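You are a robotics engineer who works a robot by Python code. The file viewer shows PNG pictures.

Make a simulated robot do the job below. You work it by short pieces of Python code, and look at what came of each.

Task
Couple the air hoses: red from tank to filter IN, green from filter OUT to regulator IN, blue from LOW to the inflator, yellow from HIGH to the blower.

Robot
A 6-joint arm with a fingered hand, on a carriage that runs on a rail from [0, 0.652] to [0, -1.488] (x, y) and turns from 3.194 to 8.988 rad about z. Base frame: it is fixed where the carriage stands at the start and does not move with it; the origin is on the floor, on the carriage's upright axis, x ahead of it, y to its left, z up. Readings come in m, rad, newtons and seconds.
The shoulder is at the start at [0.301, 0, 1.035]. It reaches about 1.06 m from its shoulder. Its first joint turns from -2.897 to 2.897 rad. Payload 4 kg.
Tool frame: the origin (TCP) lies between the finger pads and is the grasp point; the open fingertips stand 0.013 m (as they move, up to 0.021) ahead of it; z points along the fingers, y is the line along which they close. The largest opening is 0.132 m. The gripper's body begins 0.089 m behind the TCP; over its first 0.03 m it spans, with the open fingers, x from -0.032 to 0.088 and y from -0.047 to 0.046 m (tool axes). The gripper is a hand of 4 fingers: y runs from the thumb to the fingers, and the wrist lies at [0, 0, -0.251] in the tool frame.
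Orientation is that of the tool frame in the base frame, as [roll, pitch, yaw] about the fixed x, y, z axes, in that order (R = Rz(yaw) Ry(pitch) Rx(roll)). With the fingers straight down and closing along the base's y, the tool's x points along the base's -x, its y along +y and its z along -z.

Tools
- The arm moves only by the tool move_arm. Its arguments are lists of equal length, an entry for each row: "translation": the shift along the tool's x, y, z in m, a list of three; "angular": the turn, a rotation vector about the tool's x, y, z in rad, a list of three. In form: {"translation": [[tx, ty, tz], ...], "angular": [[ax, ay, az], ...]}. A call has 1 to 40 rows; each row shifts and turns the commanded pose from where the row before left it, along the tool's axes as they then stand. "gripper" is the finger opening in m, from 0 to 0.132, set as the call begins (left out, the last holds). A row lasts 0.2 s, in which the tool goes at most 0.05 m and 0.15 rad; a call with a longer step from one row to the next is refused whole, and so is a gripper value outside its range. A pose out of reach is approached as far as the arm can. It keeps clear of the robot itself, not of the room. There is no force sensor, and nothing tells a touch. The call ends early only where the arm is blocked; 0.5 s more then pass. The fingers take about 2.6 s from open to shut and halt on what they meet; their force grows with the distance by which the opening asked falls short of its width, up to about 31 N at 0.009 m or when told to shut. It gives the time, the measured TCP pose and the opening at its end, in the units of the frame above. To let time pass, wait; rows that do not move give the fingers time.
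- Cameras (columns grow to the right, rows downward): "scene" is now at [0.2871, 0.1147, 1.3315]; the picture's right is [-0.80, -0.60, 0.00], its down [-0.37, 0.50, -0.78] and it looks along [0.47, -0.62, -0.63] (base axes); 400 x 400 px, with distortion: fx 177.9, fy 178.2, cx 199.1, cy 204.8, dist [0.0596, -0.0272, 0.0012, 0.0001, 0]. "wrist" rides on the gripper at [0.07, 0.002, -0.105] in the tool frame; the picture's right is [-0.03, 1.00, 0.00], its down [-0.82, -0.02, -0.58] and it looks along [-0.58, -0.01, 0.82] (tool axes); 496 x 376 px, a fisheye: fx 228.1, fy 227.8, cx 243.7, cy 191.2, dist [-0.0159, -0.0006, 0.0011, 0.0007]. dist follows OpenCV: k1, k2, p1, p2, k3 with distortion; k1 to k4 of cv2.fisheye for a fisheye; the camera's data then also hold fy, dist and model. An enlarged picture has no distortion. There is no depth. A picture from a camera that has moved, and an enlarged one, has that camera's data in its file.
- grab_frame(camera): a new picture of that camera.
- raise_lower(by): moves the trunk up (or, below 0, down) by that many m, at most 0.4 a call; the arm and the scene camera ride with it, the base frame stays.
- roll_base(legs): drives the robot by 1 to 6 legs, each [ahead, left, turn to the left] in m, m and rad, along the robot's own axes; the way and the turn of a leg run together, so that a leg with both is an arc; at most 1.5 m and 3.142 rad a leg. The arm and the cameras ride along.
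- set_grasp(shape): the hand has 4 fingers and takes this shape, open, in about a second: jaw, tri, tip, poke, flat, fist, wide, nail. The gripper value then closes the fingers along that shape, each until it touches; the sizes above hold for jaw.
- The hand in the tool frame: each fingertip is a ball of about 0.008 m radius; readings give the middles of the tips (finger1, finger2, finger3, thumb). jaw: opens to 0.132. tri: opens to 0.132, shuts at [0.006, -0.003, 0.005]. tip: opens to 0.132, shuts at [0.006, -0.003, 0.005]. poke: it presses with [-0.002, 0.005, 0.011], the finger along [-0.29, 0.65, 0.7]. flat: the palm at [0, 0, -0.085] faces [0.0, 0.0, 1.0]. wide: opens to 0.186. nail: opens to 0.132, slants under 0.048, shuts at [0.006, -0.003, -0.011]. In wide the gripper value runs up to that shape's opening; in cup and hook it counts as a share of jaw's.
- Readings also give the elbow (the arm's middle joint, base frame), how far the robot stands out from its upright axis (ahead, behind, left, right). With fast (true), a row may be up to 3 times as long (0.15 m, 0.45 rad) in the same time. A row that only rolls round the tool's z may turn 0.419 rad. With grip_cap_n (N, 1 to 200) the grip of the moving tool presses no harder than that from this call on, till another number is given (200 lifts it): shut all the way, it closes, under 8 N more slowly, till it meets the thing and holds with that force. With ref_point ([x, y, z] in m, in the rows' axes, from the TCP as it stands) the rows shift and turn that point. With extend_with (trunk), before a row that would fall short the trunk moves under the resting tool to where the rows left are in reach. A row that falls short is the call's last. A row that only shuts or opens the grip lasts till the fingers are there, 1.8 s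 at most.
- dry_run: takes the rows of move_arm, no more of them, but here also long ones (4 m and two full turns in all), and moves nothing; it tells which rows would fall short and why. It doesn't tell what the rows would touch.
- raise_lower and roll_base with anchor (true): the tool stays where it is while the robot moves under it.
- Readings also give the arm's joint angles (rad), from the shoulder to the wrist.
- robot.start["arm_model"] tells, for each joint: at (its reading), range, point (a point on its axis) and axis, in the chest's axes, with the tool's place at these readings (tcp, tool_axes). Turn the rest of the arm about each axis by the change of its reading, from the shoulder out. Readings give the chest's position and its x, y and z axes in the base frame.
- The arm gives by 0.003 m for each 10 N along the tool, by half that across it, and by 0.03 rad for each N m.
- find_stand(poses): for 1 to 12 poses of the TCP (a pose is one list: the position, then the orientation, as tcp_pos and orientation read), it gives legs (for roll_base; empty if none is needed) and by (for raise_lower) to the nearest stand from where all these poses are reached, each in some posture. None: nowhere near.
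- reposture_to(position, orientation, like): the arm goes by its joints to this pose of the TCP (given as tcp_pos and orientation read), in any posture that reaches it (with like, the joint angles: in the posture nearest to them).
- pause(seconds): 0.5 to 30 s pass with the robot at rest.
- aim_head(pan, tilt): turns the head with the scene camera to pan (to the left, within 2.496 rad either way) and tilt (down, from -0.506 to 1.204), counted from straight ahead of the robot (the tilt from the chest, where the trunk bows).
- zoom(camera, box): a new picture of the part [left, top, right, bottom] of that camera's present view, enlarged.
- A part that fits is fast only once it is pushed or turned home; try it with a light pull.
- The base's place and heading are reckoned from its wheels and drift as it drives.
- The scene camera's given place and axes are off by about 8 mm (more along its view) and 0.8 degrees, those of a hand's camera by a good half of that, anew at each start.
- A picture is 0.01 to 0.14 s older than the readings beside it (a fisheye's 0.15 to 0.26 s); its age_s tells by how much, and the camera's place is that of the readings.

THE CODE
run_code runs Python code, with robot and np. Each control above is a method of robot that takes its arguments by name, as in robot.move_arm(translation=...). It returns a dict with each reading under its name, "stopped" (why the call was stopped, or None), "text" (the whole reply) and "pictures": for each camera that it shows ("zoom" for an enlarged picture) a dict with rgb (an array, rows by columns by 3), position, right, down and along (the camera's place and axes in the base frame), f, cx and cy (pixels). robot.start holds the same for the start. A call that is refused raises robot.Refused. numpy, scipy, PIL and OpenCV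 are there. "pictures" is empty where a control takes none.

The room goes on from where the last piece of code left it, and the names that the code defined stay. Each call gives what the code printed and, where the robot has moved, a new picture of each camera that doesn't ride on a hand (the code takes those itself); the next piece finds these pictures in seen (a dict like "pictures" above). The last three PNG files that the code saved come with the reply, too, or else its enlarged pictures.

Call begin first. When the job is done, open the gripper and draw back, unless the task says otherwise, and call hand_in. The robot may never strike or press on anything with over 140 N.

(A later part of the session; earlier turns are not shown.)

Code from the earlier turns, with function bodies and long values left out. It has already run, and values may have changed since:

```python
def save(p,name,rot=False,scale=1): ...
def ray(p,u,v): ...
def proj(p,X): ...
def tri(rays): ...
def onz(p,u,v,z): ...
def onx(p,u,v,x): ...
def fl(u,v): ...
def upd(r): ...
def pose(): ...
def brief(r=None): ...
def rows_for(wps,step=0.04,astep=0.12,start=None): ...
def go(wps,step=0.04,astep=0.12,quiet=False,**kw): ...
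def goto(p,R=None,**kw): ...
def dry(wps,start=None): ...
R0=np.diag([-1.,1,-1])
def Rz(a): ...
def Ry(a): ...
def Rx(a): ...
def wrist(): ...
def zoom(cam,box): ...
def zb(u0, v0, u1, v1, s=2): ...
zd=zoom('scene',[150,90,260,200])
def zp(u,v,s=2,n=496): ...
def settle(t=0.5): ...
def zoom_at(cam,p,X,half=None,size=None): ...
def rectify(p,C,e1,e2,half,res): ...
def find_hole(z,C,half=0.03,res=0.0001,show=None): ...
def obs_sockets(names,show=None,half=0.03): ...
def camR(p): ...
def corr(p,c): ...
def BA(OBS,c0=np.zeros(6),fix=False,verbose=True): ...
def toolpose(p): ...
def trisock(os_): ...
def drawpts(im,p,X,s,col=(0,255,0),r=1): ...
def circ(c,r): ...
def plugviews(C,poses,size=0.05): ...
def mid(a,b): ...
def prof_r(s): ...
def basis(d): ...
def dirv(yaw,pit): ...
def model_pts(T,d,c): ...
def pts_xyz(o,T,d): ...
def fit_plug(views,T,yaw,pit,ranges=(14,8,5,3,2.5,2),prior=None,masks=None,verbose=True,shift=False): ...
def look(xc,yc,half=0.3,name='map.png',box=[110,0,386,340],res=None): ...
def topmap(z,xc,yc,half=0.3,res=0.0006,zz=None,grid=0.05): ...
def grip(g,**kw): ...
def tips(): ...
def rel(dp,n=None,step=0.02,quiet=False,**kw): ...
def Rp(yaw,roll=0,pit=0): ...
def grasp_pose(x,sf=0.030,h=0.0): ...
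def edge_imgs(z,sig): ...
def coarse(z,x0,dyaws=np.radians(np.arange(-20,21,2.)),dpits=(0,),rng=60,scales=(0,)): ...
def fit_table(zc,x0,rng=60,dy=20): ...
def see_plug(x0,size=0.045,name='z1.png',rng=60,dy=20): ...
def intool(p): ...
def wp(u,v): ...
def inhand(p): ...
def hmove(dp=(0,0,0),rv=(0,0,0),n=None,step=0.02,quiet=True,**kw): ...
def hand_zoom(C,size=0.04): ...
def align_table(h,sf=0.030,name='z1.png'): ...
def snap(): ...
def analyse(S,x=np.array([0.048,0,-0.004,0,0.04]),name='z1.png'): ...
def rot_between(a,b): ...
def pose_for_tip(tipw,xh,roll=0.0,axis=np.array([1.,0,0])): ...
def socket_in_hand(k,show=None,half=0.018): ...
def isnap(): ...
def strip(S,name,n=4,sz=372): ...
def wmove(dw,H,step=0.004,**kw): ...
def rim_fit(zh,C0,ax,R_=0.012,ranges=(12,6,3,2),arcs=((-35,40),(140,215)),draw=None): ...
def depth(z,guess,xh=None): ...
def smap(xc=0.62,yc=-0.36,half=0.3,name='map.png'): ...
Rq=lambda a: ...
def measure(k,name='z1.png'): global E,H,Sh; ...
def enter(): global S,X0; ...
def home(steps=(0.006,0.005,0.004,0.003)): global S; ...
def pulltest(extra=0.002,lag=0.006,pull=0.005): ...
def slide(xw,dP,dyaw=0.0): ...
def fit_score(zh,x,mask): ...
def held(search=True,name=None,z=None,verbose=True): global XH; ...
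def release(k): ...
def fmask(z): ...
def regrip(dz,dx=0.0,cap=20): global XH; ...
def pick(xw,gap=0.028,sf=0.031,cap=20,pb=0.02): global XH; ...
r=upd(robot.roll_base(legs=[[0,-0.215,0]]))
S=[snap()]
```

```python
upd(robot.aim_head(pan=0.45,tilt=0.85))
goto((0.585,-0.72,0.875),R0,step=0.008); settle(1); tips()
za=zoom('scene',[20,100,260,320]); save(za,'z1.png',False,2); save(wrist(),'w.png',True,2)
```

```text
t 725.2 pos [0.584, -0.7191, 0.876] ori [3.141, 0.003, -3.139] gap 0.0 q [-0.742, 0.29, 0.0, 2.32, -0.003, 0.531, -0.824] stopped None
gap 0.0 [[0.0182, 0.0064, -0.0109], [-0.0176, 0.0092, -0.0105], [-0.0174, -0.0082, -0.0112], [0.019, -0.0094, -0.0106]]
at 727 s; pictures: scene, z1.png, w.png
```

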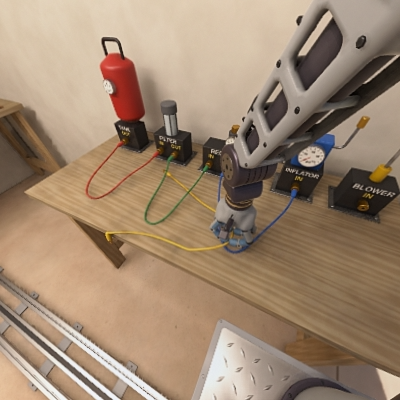

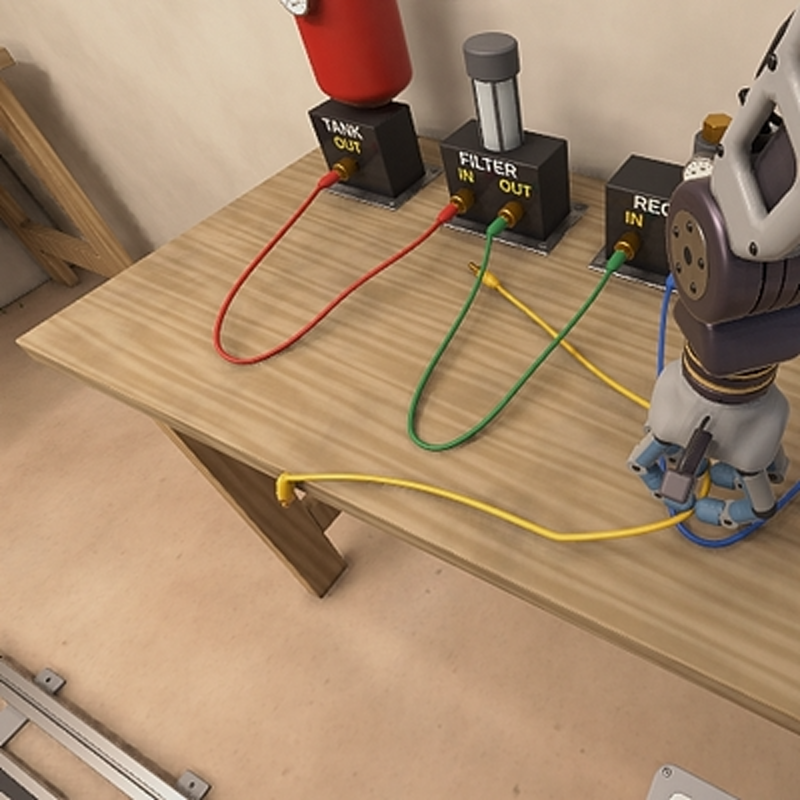

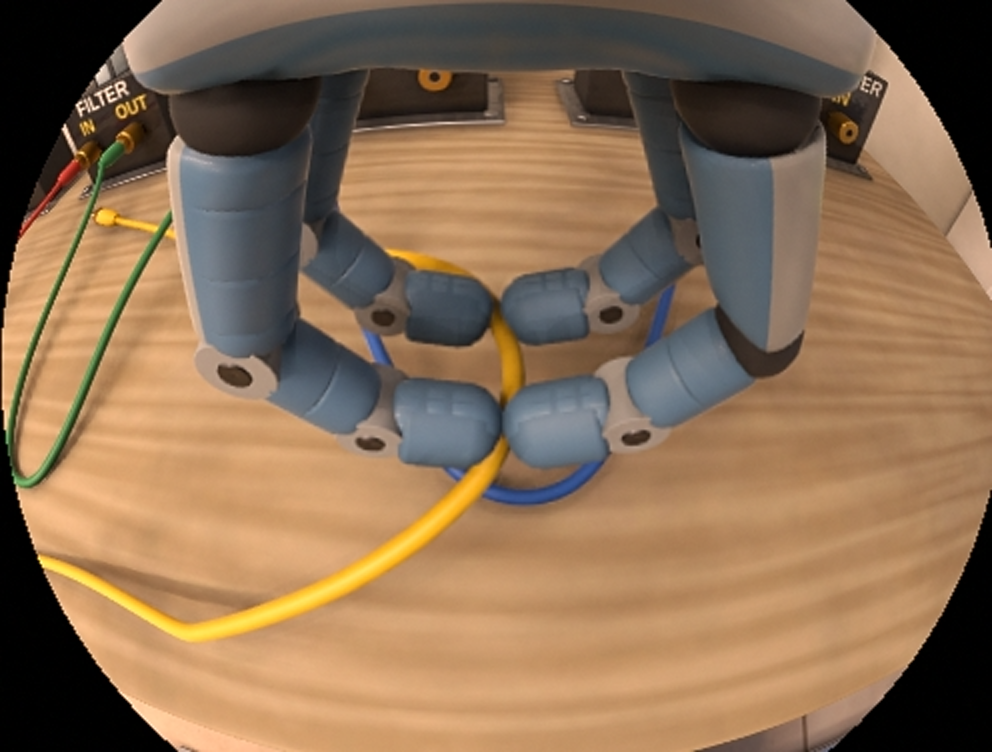

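```python
goto((0.65,-0.84,0.95),R0,step=0.008); settle(1); tips()
za=zoom('scene',[20,100,280,320]); wa=snap()
goto((0.68,-0.90,1.02),R0,step=0.008); settle(1); tips()
zb_=zoom('scene',[20,100,280,320]); wb=snap()
save(np.hstack([za['rgb'],zb_['rgb']]),'z1.png',False,1.8); strip([wa,wb],'z2.png')
```

```text
t 731.9 pos [0.6518, -0.8419, 0.9493] ori [3.139, 0.003, -3.139] gap 0.0 q [-0.375, 0.124, 0.0, 2.272, 0.0, 0.74, -1.192] stopped None
gap 0.0 [[0.0182, 0.0064, -0.0109], [-0.0176, 0.0092, -0.0105], [-0.0174, -0.0082, -0.0112], [0.019, -0.0094, -0.0106]]
t 736.1 pos [0.6797, -0.8996, 1.0204] ori [-3.139, -0.003, 3.136] gap 0.0 q [-0.209, 0.044, 0.0, 2.143, -0.002, 0.958, -1.351] stopped None
gap 0.0 [[0.0182, 0.0064, -0.0109], [-0.0176, 0.0092, -0.0105], [-0.0174, -0.0082, -0.0112], [0.019, -0.0094, -0.0106]]
at 737 s; pictures: scene, z1.png, z2.png
```

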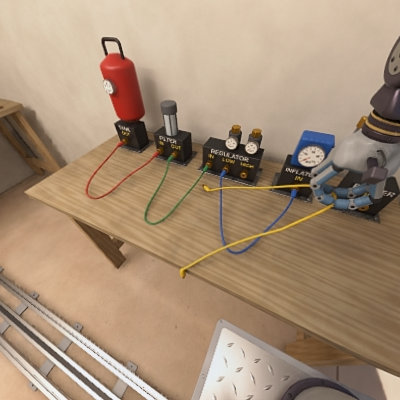

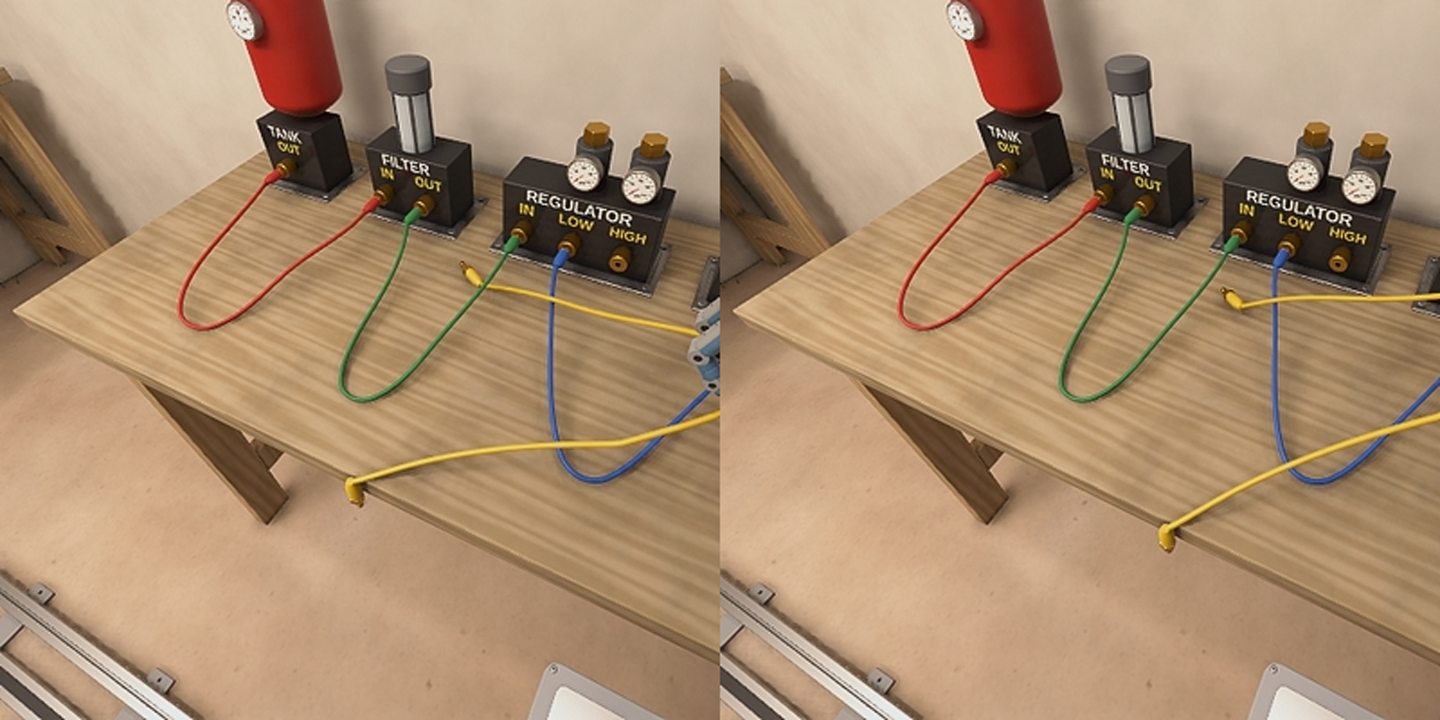

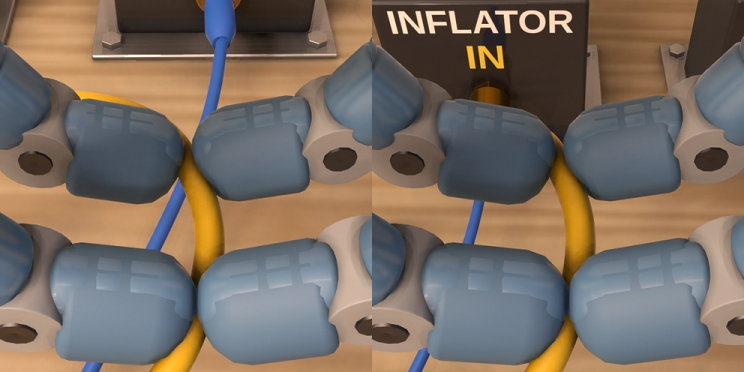

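```python
goto((0.68,-0.86,1.12),R0,step=0.01); goto((0.68,-0.82,1.19),R0,step=0.008); settle(1); tips()
za=zoom('scene',[90,60,370,330]); wa=snap()
goto((0.68,-0.78,1.26),R0,step=0.006); settle(1); tips()
zb_=zoom('scene',[90,60,370,330]); wb=snap()
save(np.hstack([za['rgb'],zb_['rgb']]),'z1.png',False,1.8); strip([wa,wb],'z2.png')
```

```text
t 739.7 pos [0.6794, -0.8615, 1.1205] ori [-3.137, -0.003, -3.138] gap 0.0 q [-0.305, -0.023, 0.0, 1.934, -0.003, 1.234, -1.264] stopped None
t 742.3 pos [0.681, -0.8193, 1.1901] ori [3.134, 0.002, 3.136] gap 0.0 q [-0.394, -0.014, 0.0, 1.738, 0.005, 1.414, -1.168] stopped None
gap 0.0 [[0.0182, 0.0064, -0.0109], [-0.0176, 0.0092, -0.0105], [-0.0177, -0.0089, -0.0116], [0.019, -0.0094, -0.0106]]
t 746.5 pos [0.6796, -0.7798, 1.2599] ori [-3.14, 0.002, -3.139] gap 0.0 q [-0.487, 0.031, 0.0, 1.503, -0.003, 1.604, -1.084] stopped None
gap 0.0 [[0.0182, 0.0064, -0.0109], [-0.0181, 0.007, -0.0101], [-0.0177, -0.0089, -0.0116], [0.019, -0.0094, -0.0106]]
at 748 s; pictures: scene, z1.png, z2.png
```

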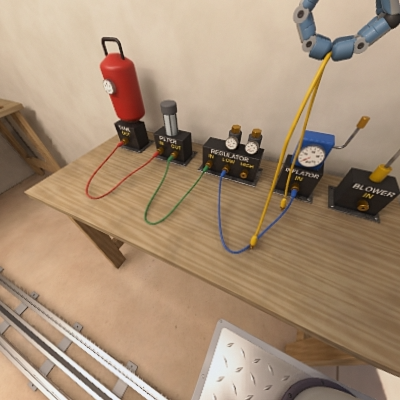

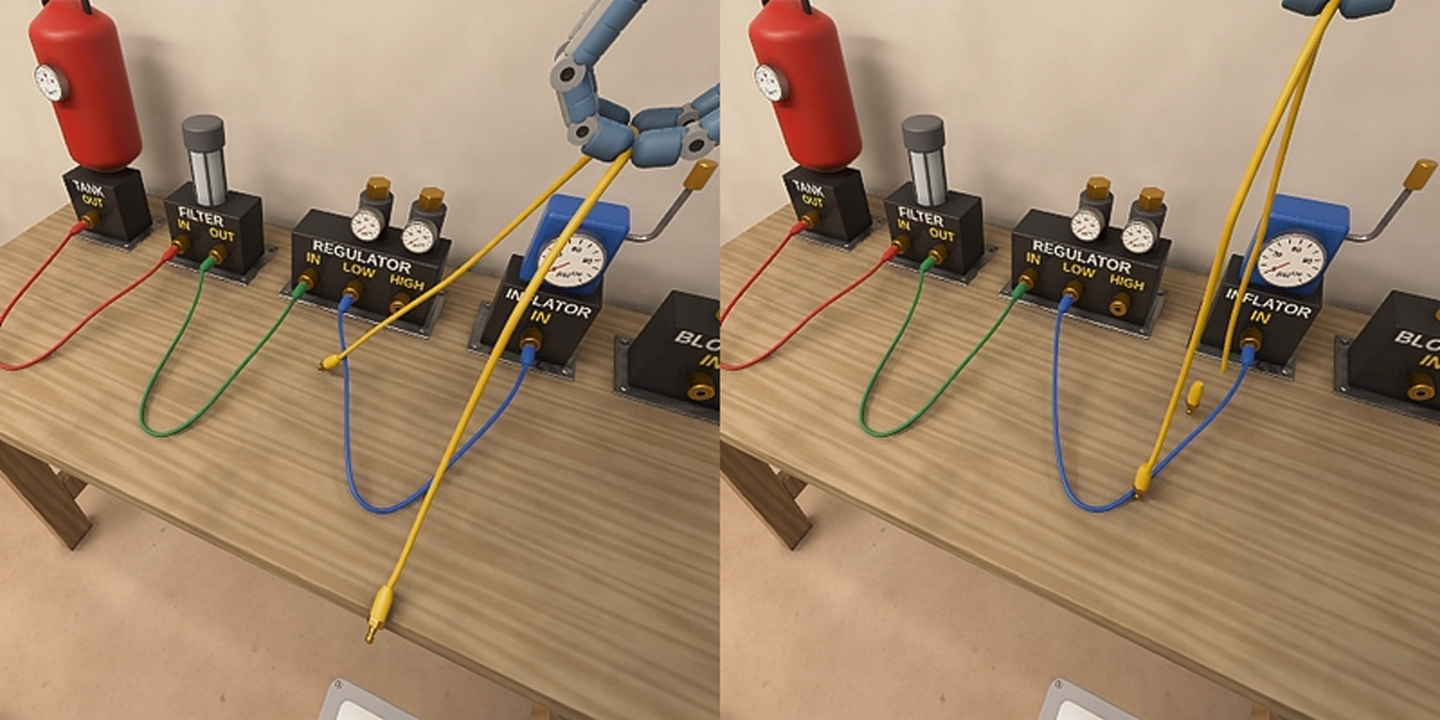

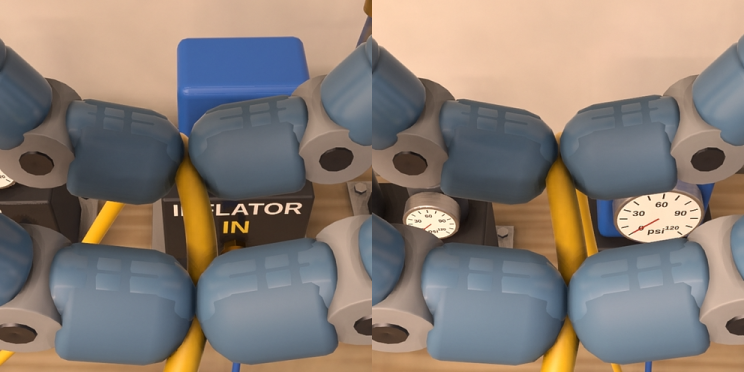

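```python
upd(robot.aim_head(pan=0.05,tilt=0.7)); settle(5); tips()
sc=robot.grab_frame(camera='scene')['pictures']['scene']
za=zoom_at('scene',sc,np.array([0.68,-0.78,0.88]),half=45); settle(0.5)
zb_=zoom_at('scene',sc,np.array([0.68,-0.78,0.88]),half=45)
save(np.hstack([za['rgb'],zb_['rgb']]),'z1.png',False,1.8); save(wrist(),'w.png',True,2)
```

```text
gap 0.0 [[0.0182, 0.0064, -0.0109], [-0.0181, 0.007, -0.0101], [-0.0177, -0.0089, -0.0116], [0.019, -0.0094, -0.0106]]
at 760 s; pictures: scene, z1.png, w.png
```

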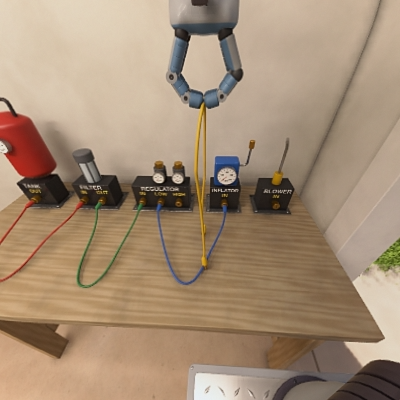

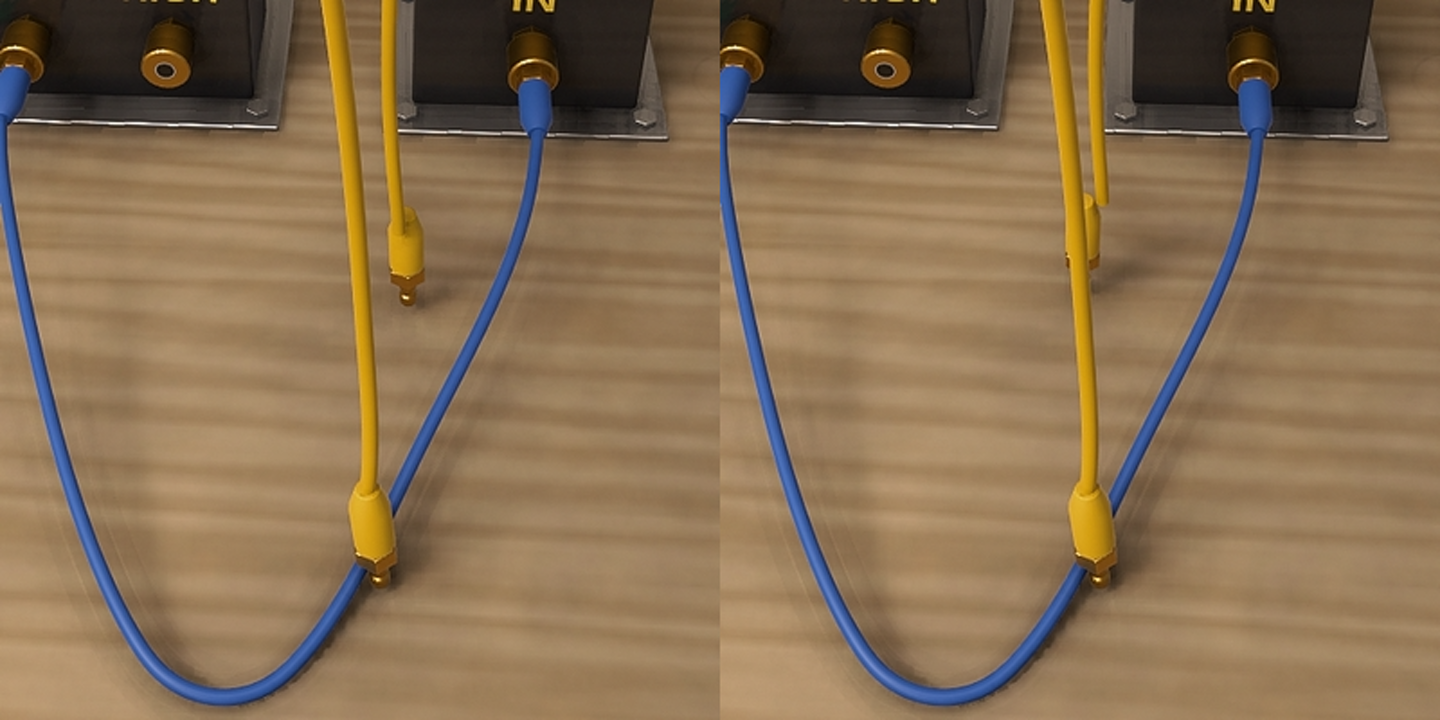

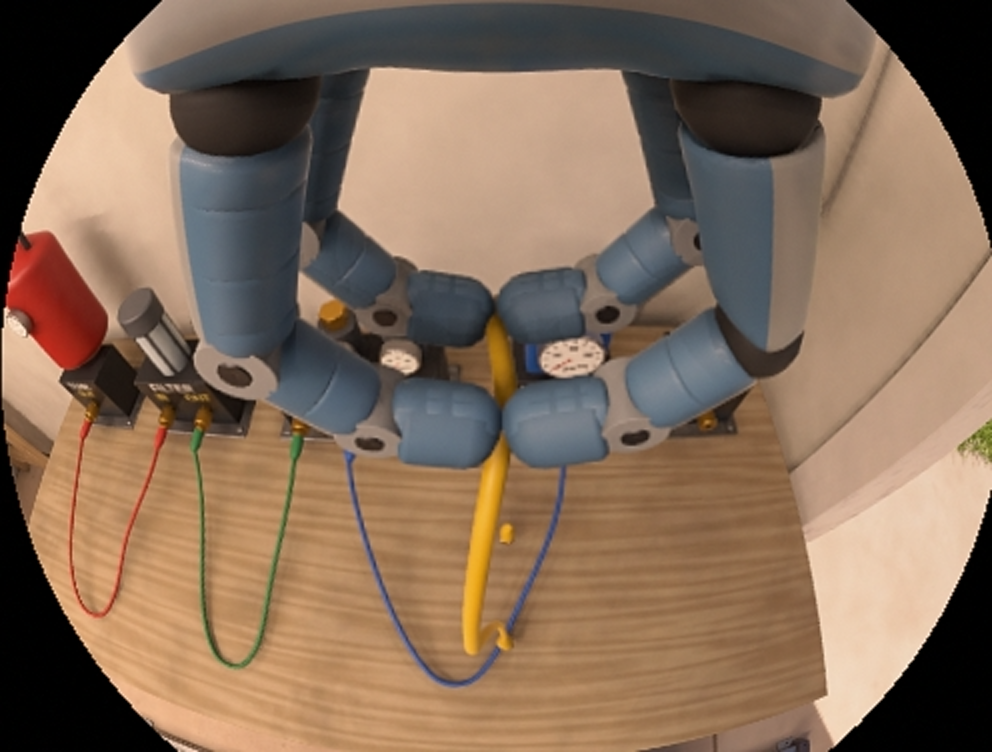

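```python
dry([((0.68,-0.78,1.32),R0),((0.745,-1.04,1.32),Rq(30)),((0.745,-1.04,1.22),Rq(30)),((0.67,-0.91,1.20),Rq(30)),((0.58,-0.76,1.06),Rq(30)),((0.535,-0.68,0.84),Rq(30))])
upd(robot.aim_head(pan=-0.1,tilt=0.75))
goto((0.68,-0.78,1.315),R0,step=0.006)
goto((0.735,-1.035,1.315),Rq(30),step=0.007,astep=0.03); settle(3)
goto((0.735,-1.035,1.245),Rq(30),step=0.005); settle(2); tips()
save(wrist(),'w.png',True,2)
```

```text
every row is in reach
fingertips at the last pose, as now bent (base frame): [[0.515, -0.683, 0.852], [0.546, -0.664, 0.851], [0.554, -0.678, 0.852], [0.522, -0.698, 0.852]]
t 767.3 pos [0.6794, -0.7794, 1.3129] ori [-3.14, 0.004, -3.139] gap 0.0 q [-0.489, 0.061, 0.0, 1.319, -0.003, 1.756, -1.084] stopped None
t 775.4 pos [0.7352, -1.0359, 1.3164] ori [-3.14, -0.01, -2.615] gap 0.0 q [0.124, 0.094, 0.0, 1.276, -0.007, 1.778, -2.218] stopped None
t 781.8 pos [0.7353, -1.0333, 1.2453] ori [-3.14, 0.001, -2.616] gap 0.0 q [0.124, 0.051, 0.0, 1.522, 0.002, 1.569, -2.217] stopped None
gap 0.0 [[0.0182, 0.0064, -0.0109], [-0.0181, 0.007, -0.0101], [-0.0177, -0.0089, -0.0116], [0.019, -0.0094, -0.0106]]
at 784 s; pictures: scene, w.png
```

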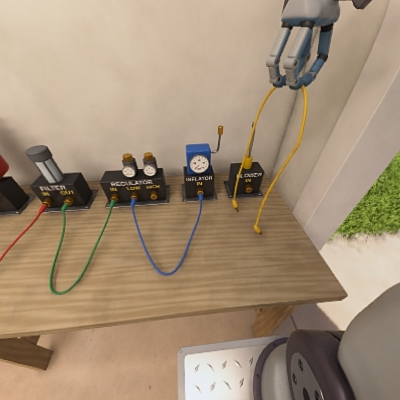

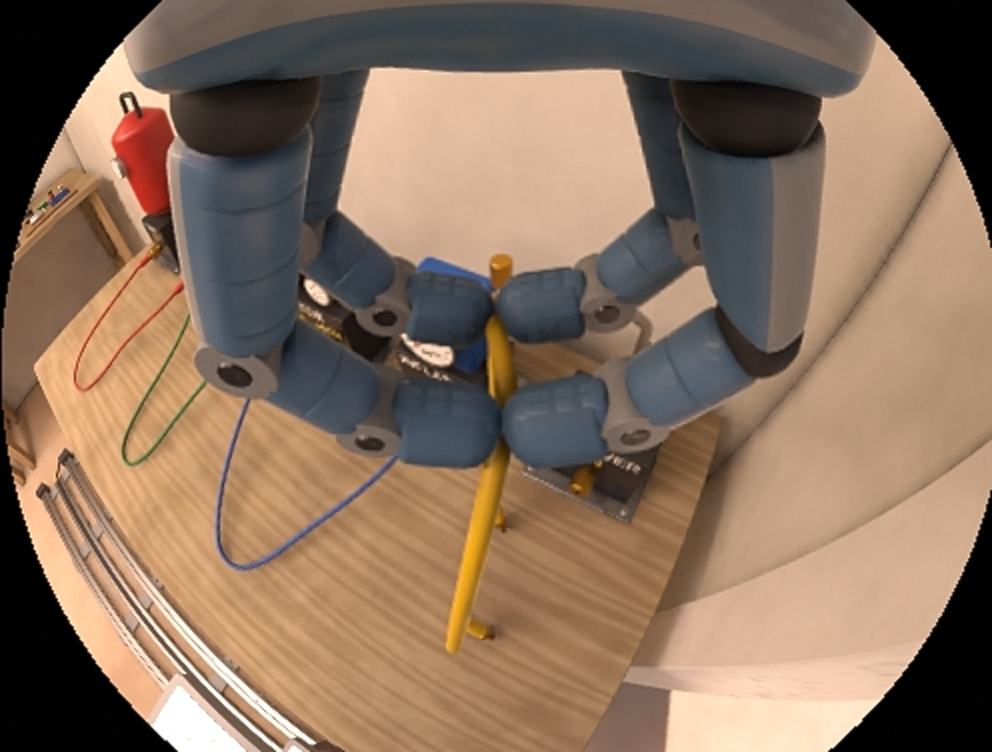

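```python
c=np.array([0.738,-1.035,0.822]); u=np.array([-0.5,0.866,0]); Rr=0.418
wps=[(c+Rr*(np.sin(a)*u+np.cos(a)*np.array([0,0,1.])),Rq(30)) for a in np.radians([10,20,30,40,50,60,70])]
go(wps,step=0.01); settle(1); tips()
sc=robot.grab_frame(camera='scene')['pictures']['scene']
save(zoom('scene',[130,150,330,310]),'z1.png',False,2); save(wrist(),'w.png',True,2)
```

```text
t 795.9 pos [0.5423, -0.693, 0.9655] ori [3.136, 0.007, -2.619] gap 0.0 q [-0.866, 0.091, 0.0, 2.262, 0.005, 0.78, -1.229] stopped None
gap 0.0 [[0.0182, 0.0064, -0.0109], [-0.0181, 0.007, -0.0101], [-0.0177, -0.0089, -0.0116], [0.019, -0.0094, -0.0106]]
at 797 s; pictures: scene, z1.png, w.png
```

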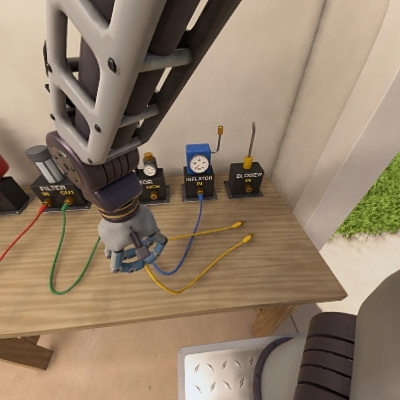

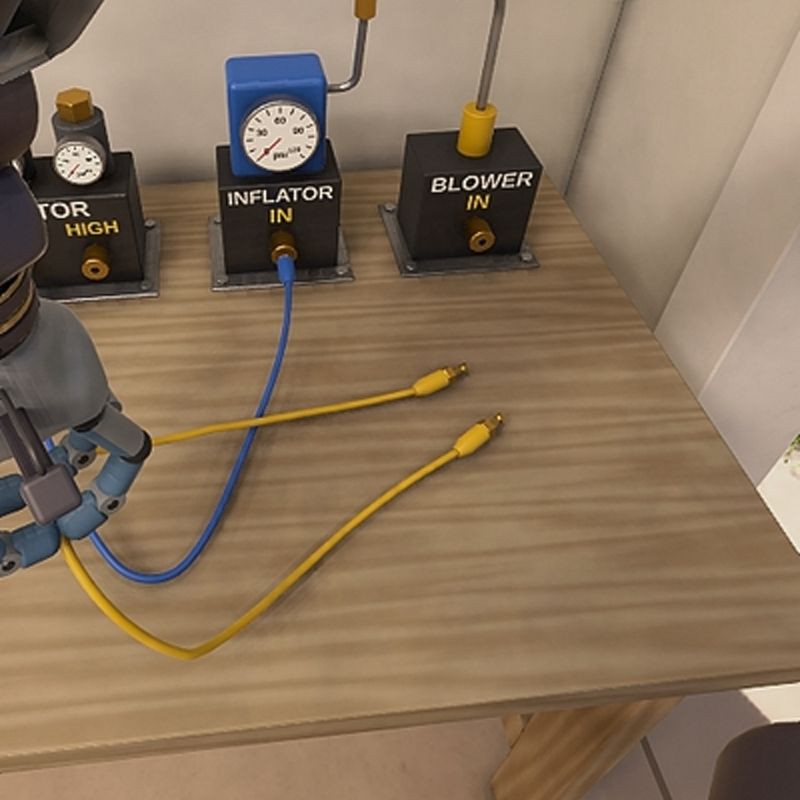

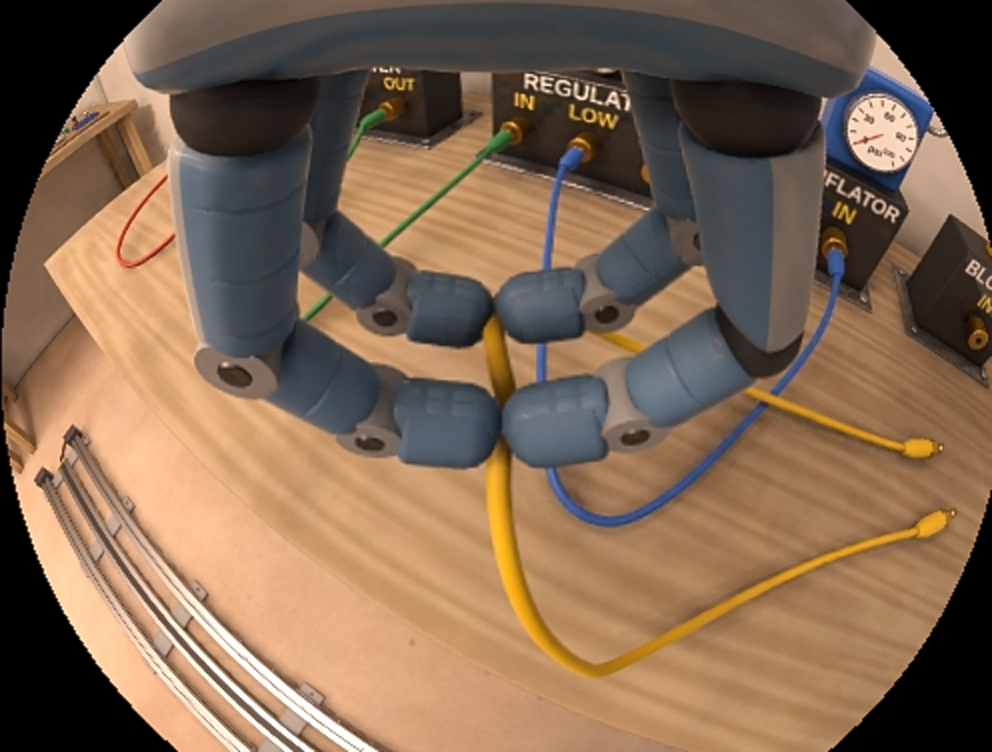

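```python
go([((0.55,-0.675,0.90),Rq(25)),((0.56,-0.668,0.848),Rq(20))],step=0.008); settle(0.6)
grip(0.022); settle(1.5)
hmove((0,0,0.07),step=0.015)
goto((0.60,-0.88,1.10),R0,gripper=0.132); settle(1)
z=look(0.68,-0.88,0.3)
```

```text
t 801.0 pos [0.5611, -0.6696, 0.8497] ori [-3.136, -0.002, -2.787] gap 0.0 q [-0.876, 0.382, 0.0, 2.271, -0.007, 0.492, -1.035] stopped None
t 807.5 pos [0.6016, -0.8778, 1.0965] ori [3.139, -0.003, 3.135] gap 0.1233 q [-0.323, -0.197, 0.0, 2.175, 0.003, 1.168, -1.239] stopped None
at 809 s; pictures: scene, map.png
```

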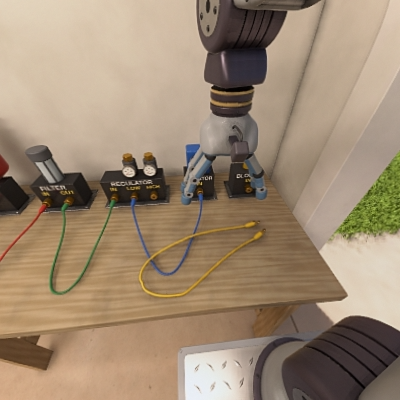

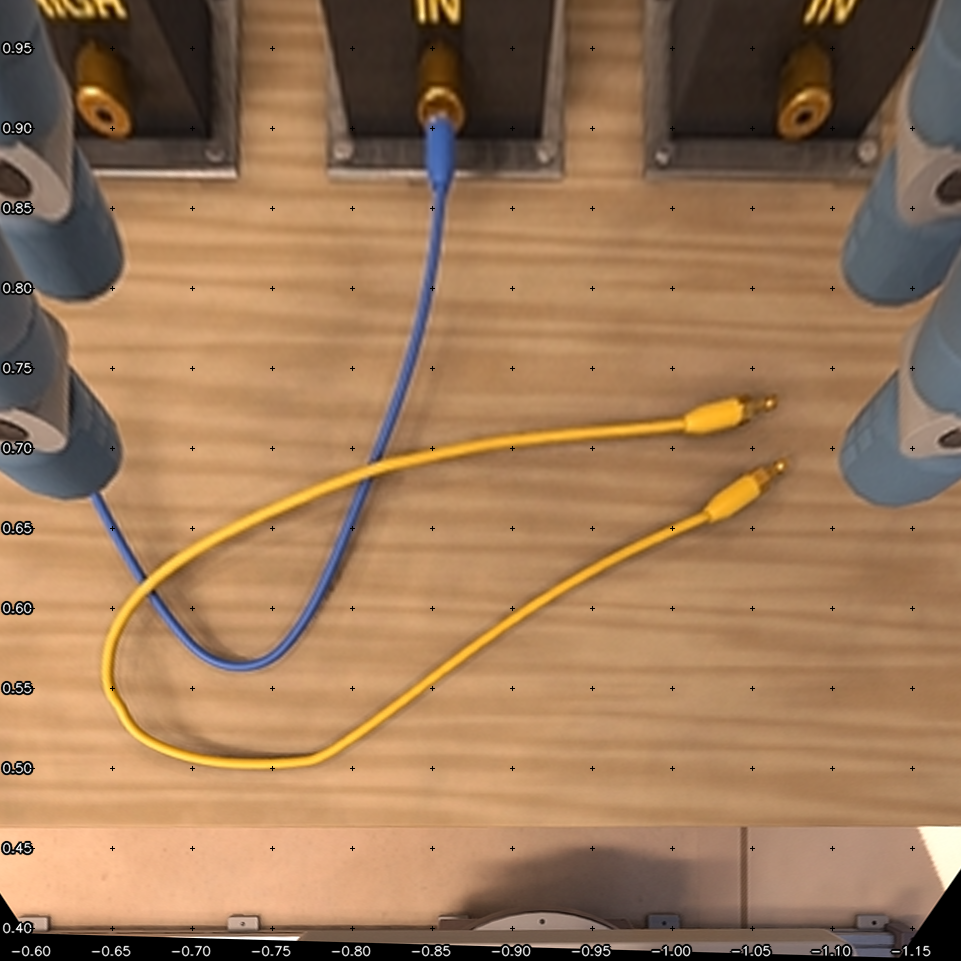

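```python
upd(robot.set_grasp(shape='jaw'))
xy1=np.array([0.727,-1.063,0.831,np.radians(-77),0.04])
P,R=grasp_pose(xy1,h=0.05)
go([(P+[0,0,0.06],R),(P,R)],gripper=0.024); settle(1)
xy1,z,w=see_plug(xy1,rng=70); save(w,'w.png',True,1)
```

```text
t 813.2 pos [0.7139, -1.0161, 0.8868] ori [3.138, -0.007, 1.8] gap 0.0248 q [0.091, 0.314, 0.0, 2.225, 0.01, 0.6, -0.325] stopped None
coarse [ 0.7311 -1.0621  0.8315 -1.3439  0.04  ] 6.608018807764114
tip [ 0.7314 -1.0632  0.83  ] yaw,pit deg [-76.8    2.96] sd mm [0.04 0.1  0.15] [0.04 0.19] n [102] mad px 0.24 shift [-0. -0.]
at 815 s; pictures: scene, z1.png, w.png
```

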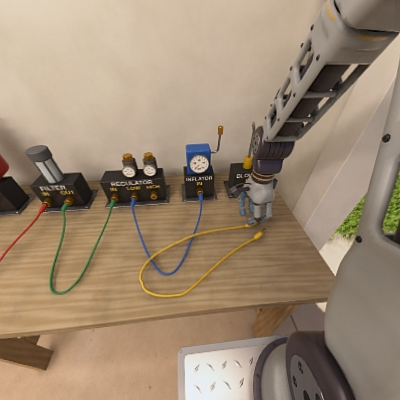

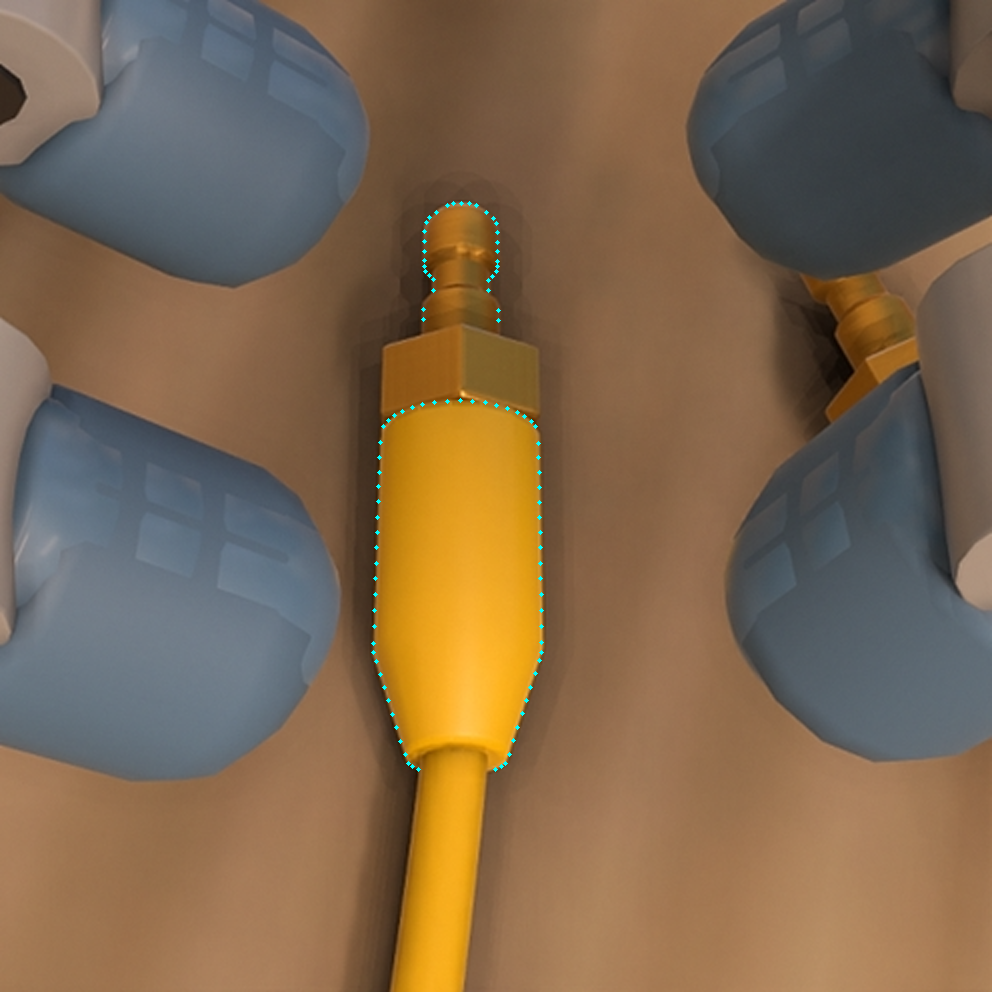

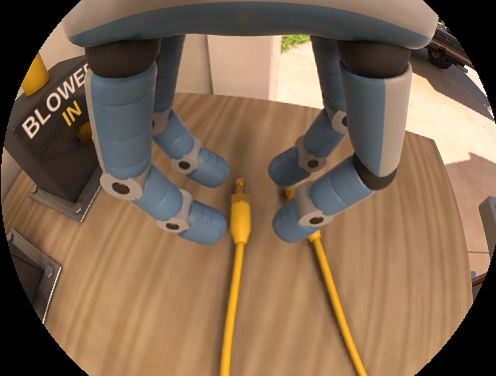

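```python
slide(xy1,(0.045,0.05),np.radians(15))
goto((0.66,-0.92,1.02),R0); upd(robot.set_grasp(shape='nail')); settle(1)
z=look(0.69,-0.92,0.24)
```

```text
tip [ 0.0469  0.0007 -0.03  ] yaw,pit deg [0.13 2.6 ] sd mm [0.1  0.03 0.12] [0.04 0.16] n [102] mad px 0.26 shift [-0. -0.]
[-0.0011  0.0005 -0.03  ]
t 817.3 pos [0.722, -1.0172, 0.8337] ori [-3.141, 0.003, 1.801] gap 0.0249 q [0.087, 0.436, 0.0, 2.234, -0.007, 0.471, -0.307] stopped None
t 821.2 pos [0.7663, -0.9674, 0.8356] ori [-3.135, 0.004, 2.063] gap 0.0029 q [-0.028, 0.499, 0.0, 2.1, -0.01, 0.546, -0.452] stopped None
t 826.9 pos [0.6599, -0.92, 1.0175] ori [-3.139, -0.004, -3.14] gap 0.0279 q [-0.166, -0.005, 0.0, 2.21, -0.005, 0.941, -1.4] stopped None
at 829 s; pictures: scene, z1.png, map.png
```

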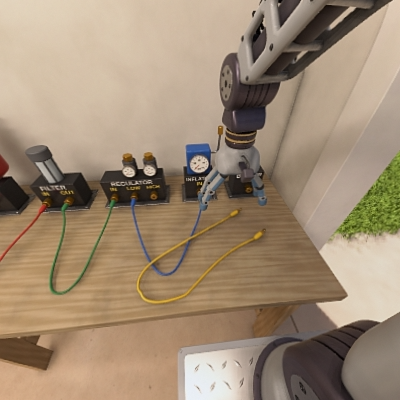

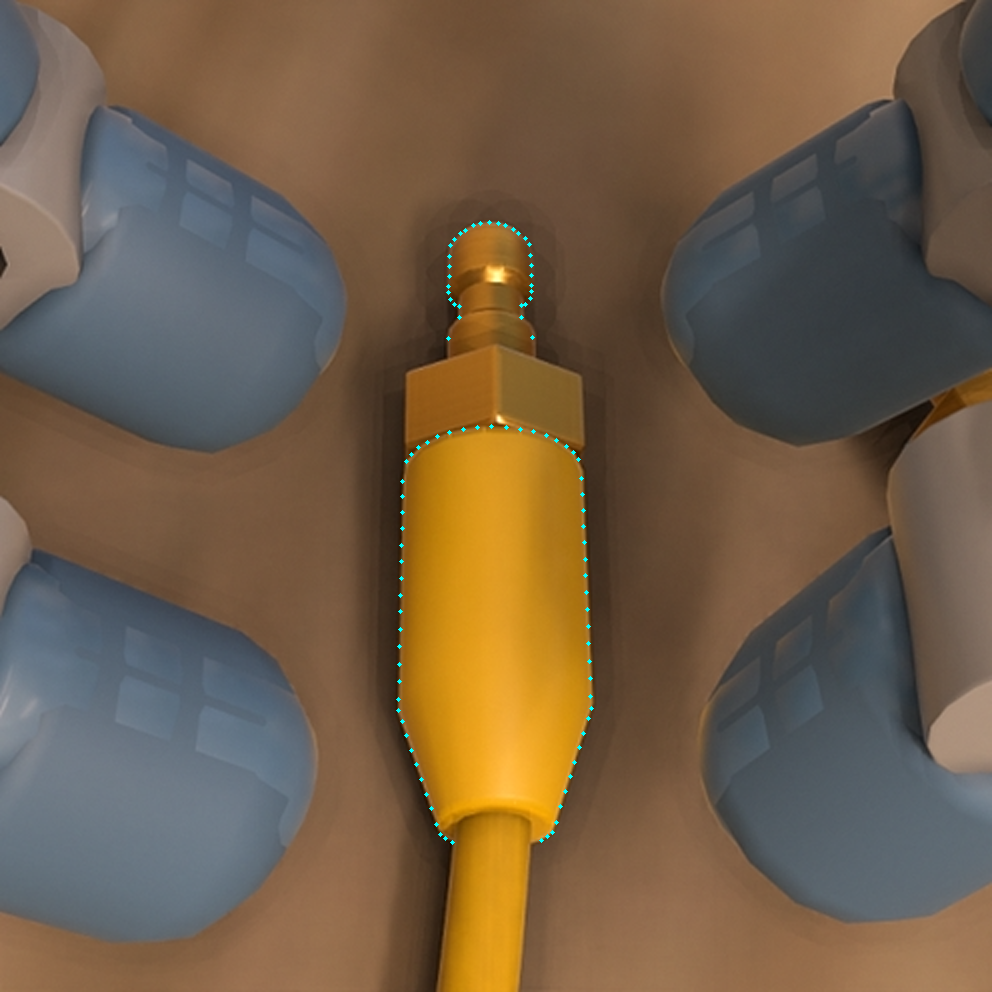

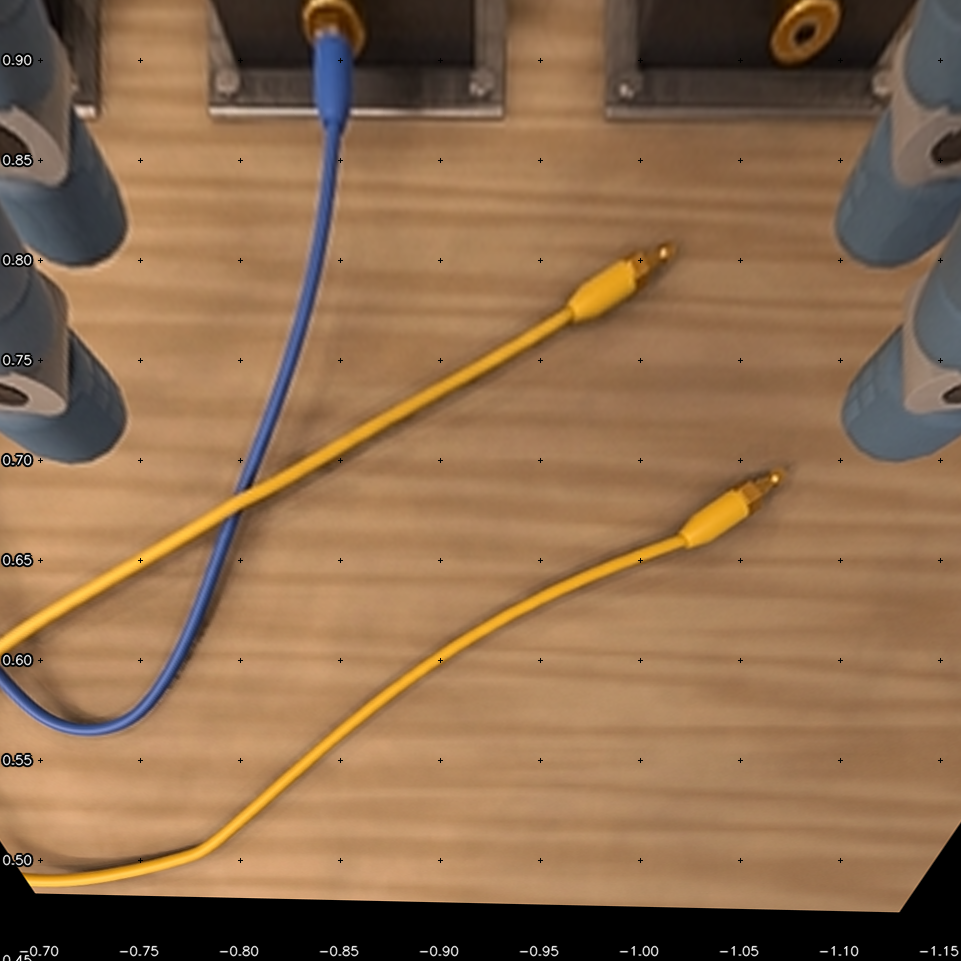

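```python
xy2=np.array([0.689,-1.071,0.831,np.radians(-57),0.04])
P,R=grasp_pose(xy2,h=0.045)
goto(P+[0,0,0.07],R,gripper=0.028); settle(2); goto(P,R)
xy2,z,w=see_plug(xy2,rng=90,name='z2.png'); save(w,'w.png',True,1)
```

```text
t 831.6 pos [0.6633, -1.0295, 0.9517] ori [3.142, 0.002, 2.151] gap 0.0303 q [0.14, 0.099, 0.0, 2.302, 0.002, 0.738, -0.716] stopped None
t 834.5 pos [0.6638, -1.0314, 0.8812] ori [3.134, -0.005, 2.142] gap 0.0294 q [0.148, 0.244, 0.0, 2.368, 0.016, 0.527, -0.731] stopped None
coarse [ 0.6927 -1.0677  0.8315 -0.9948  0.04  ] 6.5452147113440855
tip [ 0.6942 -1.0683  0.8297] yaw,pit deg [-55.48   3.21] sd mm [0.07 0.08 0.14] [0.05 0.21] n [101] mad px 0.21 shift [-0. -0.]
at 835 s; pictures: scene, z2.png, w.png
```

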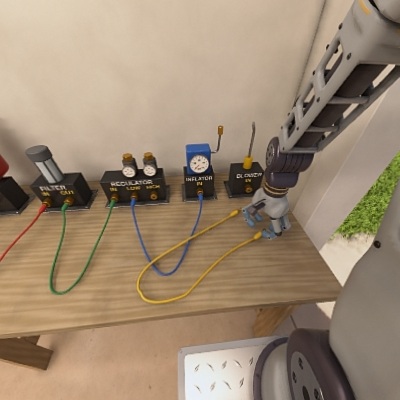

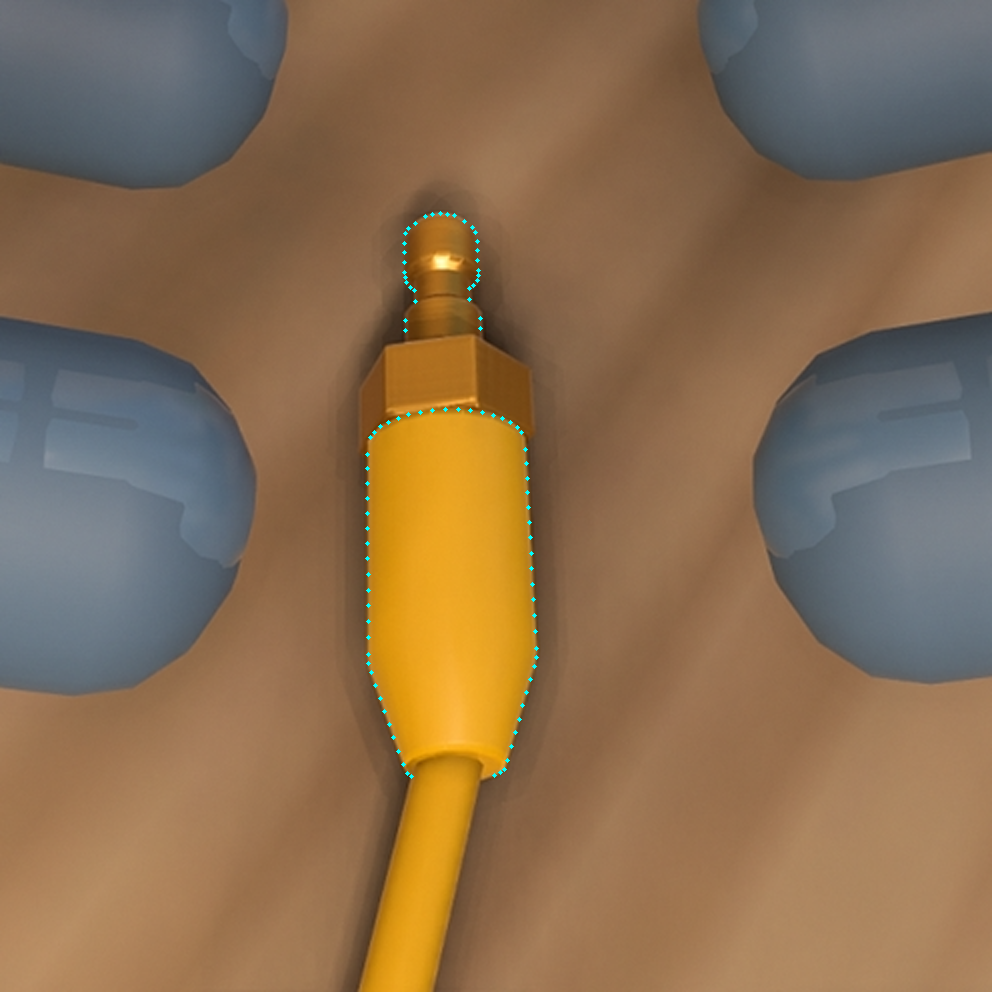

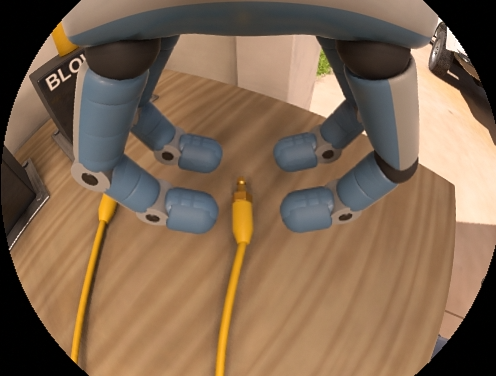

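```python
zn=zoom('scene',[200,105,280,185]); save(zn,'z1.png',False,2)
```

```text
at 835 s; pictures: z1.png
```

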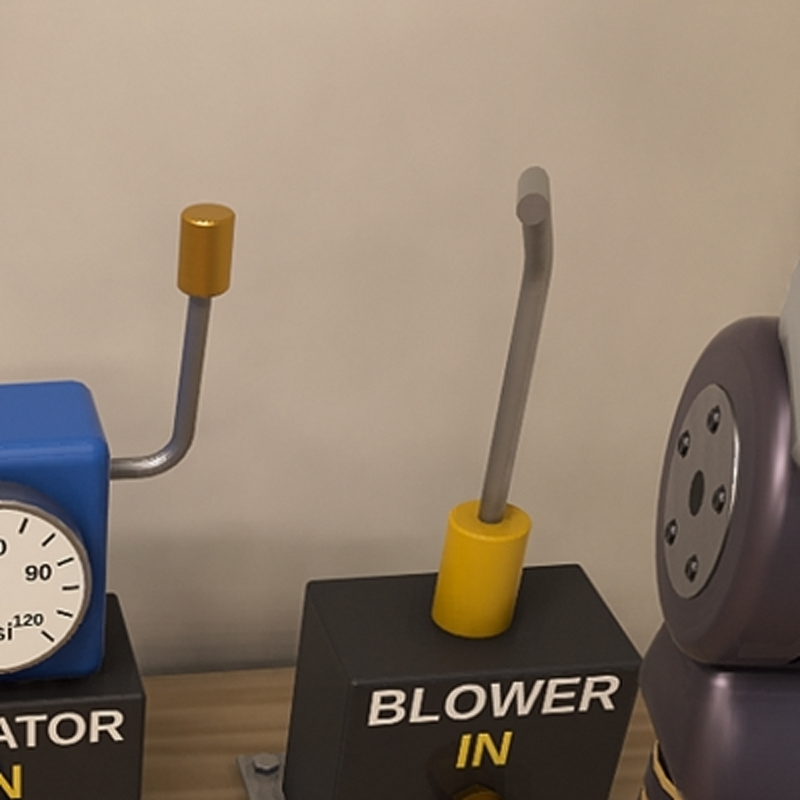

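```python
print('nozzle tip',tri([ray(zn,532/2,208/2),ray(zd,598/2,99/2)]),'root',tri([ray(zn,490/2,518/2),ray(zd,543/2,254/2)]),'chuck',tri([ray(zn,209/2,213/2),ray(zd,502/2,128/2)]))
pick(xy2)
```

```text
nozzle tip (array([ 0.8794, -1.0235,  1.1214]), [0.0003, 0.0003]) root (array([ 0.9389, -1.0557,  0.9802]), [0.0012, 0.0012]) chuck (array([ 0.917 , -0.9294,  1.1092]), [0.0002, 0.0002])
tip [ 0.0482  0.0002 -0.0129] yaw,pit deg [-0.21  2.33] sd mm [0.1  0.03 0.11] [0.04 0.17] n [95] mad px 0.24 shift [-0. -0.]
offset [-0.0008  0.0003 -0.0129] z at front pair -0.014200971805864387 tcp [0.666, -1.0282, 0.8444]
t 837.9 pos [0.6661, -1.0277, 0.8174] ori [-3.137, 0.02, 2.176] gap 0.0291 q [0.119, 0.401, 0.0, 2.403, -0.056, 0.326, -0.667] stopped None
t 838.4 tip [49.7895  0.2555 13.0158] yaw/pit [-0.2  0.8] at front pair s,y,z [31.8  0.3 12.5] gaps f/r [28.7 28. ] z [-10.7 -11.  -11.  -11.3] tcpz 0.8174
t 839.9 tip [49.8601 -0.1819 12.6552] yaw/pit [1.6 0.8] at front pair s,y,z [31.9 -1.1 12.2] gaps f/r [15.5  2.6] z [ -9.2  -9.3 -10.7  -9.5] tcpz 0.8176
t 841.4 tip [49.8267 -0.9194 13.4171] yaw/pit [0.7 1.2] at front pair s,y,z [31.8 -1.3 12.8] gaps f/r [12.4  2.1] z [-10.9 -11.5 -10.7 -11. ] tcpz 0.8304
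t 842.7 tip [49.8693 -1.0617 15.3769] yaw/pit [0.2 2.2] at front pair s,y,z [31.9 -1.2 14.1] gaps f/r [9.  0.3] z [-12.  -11.3 -11.3 -10.5] tcpz 0.8304
held tip mm [49.8727 -1.0581 15.3764] yaw/pit [0.24 2.23] scores [np.float64(7.42), np.float64(7.42), np.float64(7.42)]
at 843 s; pictures: scene, z3.png, z1.png
```

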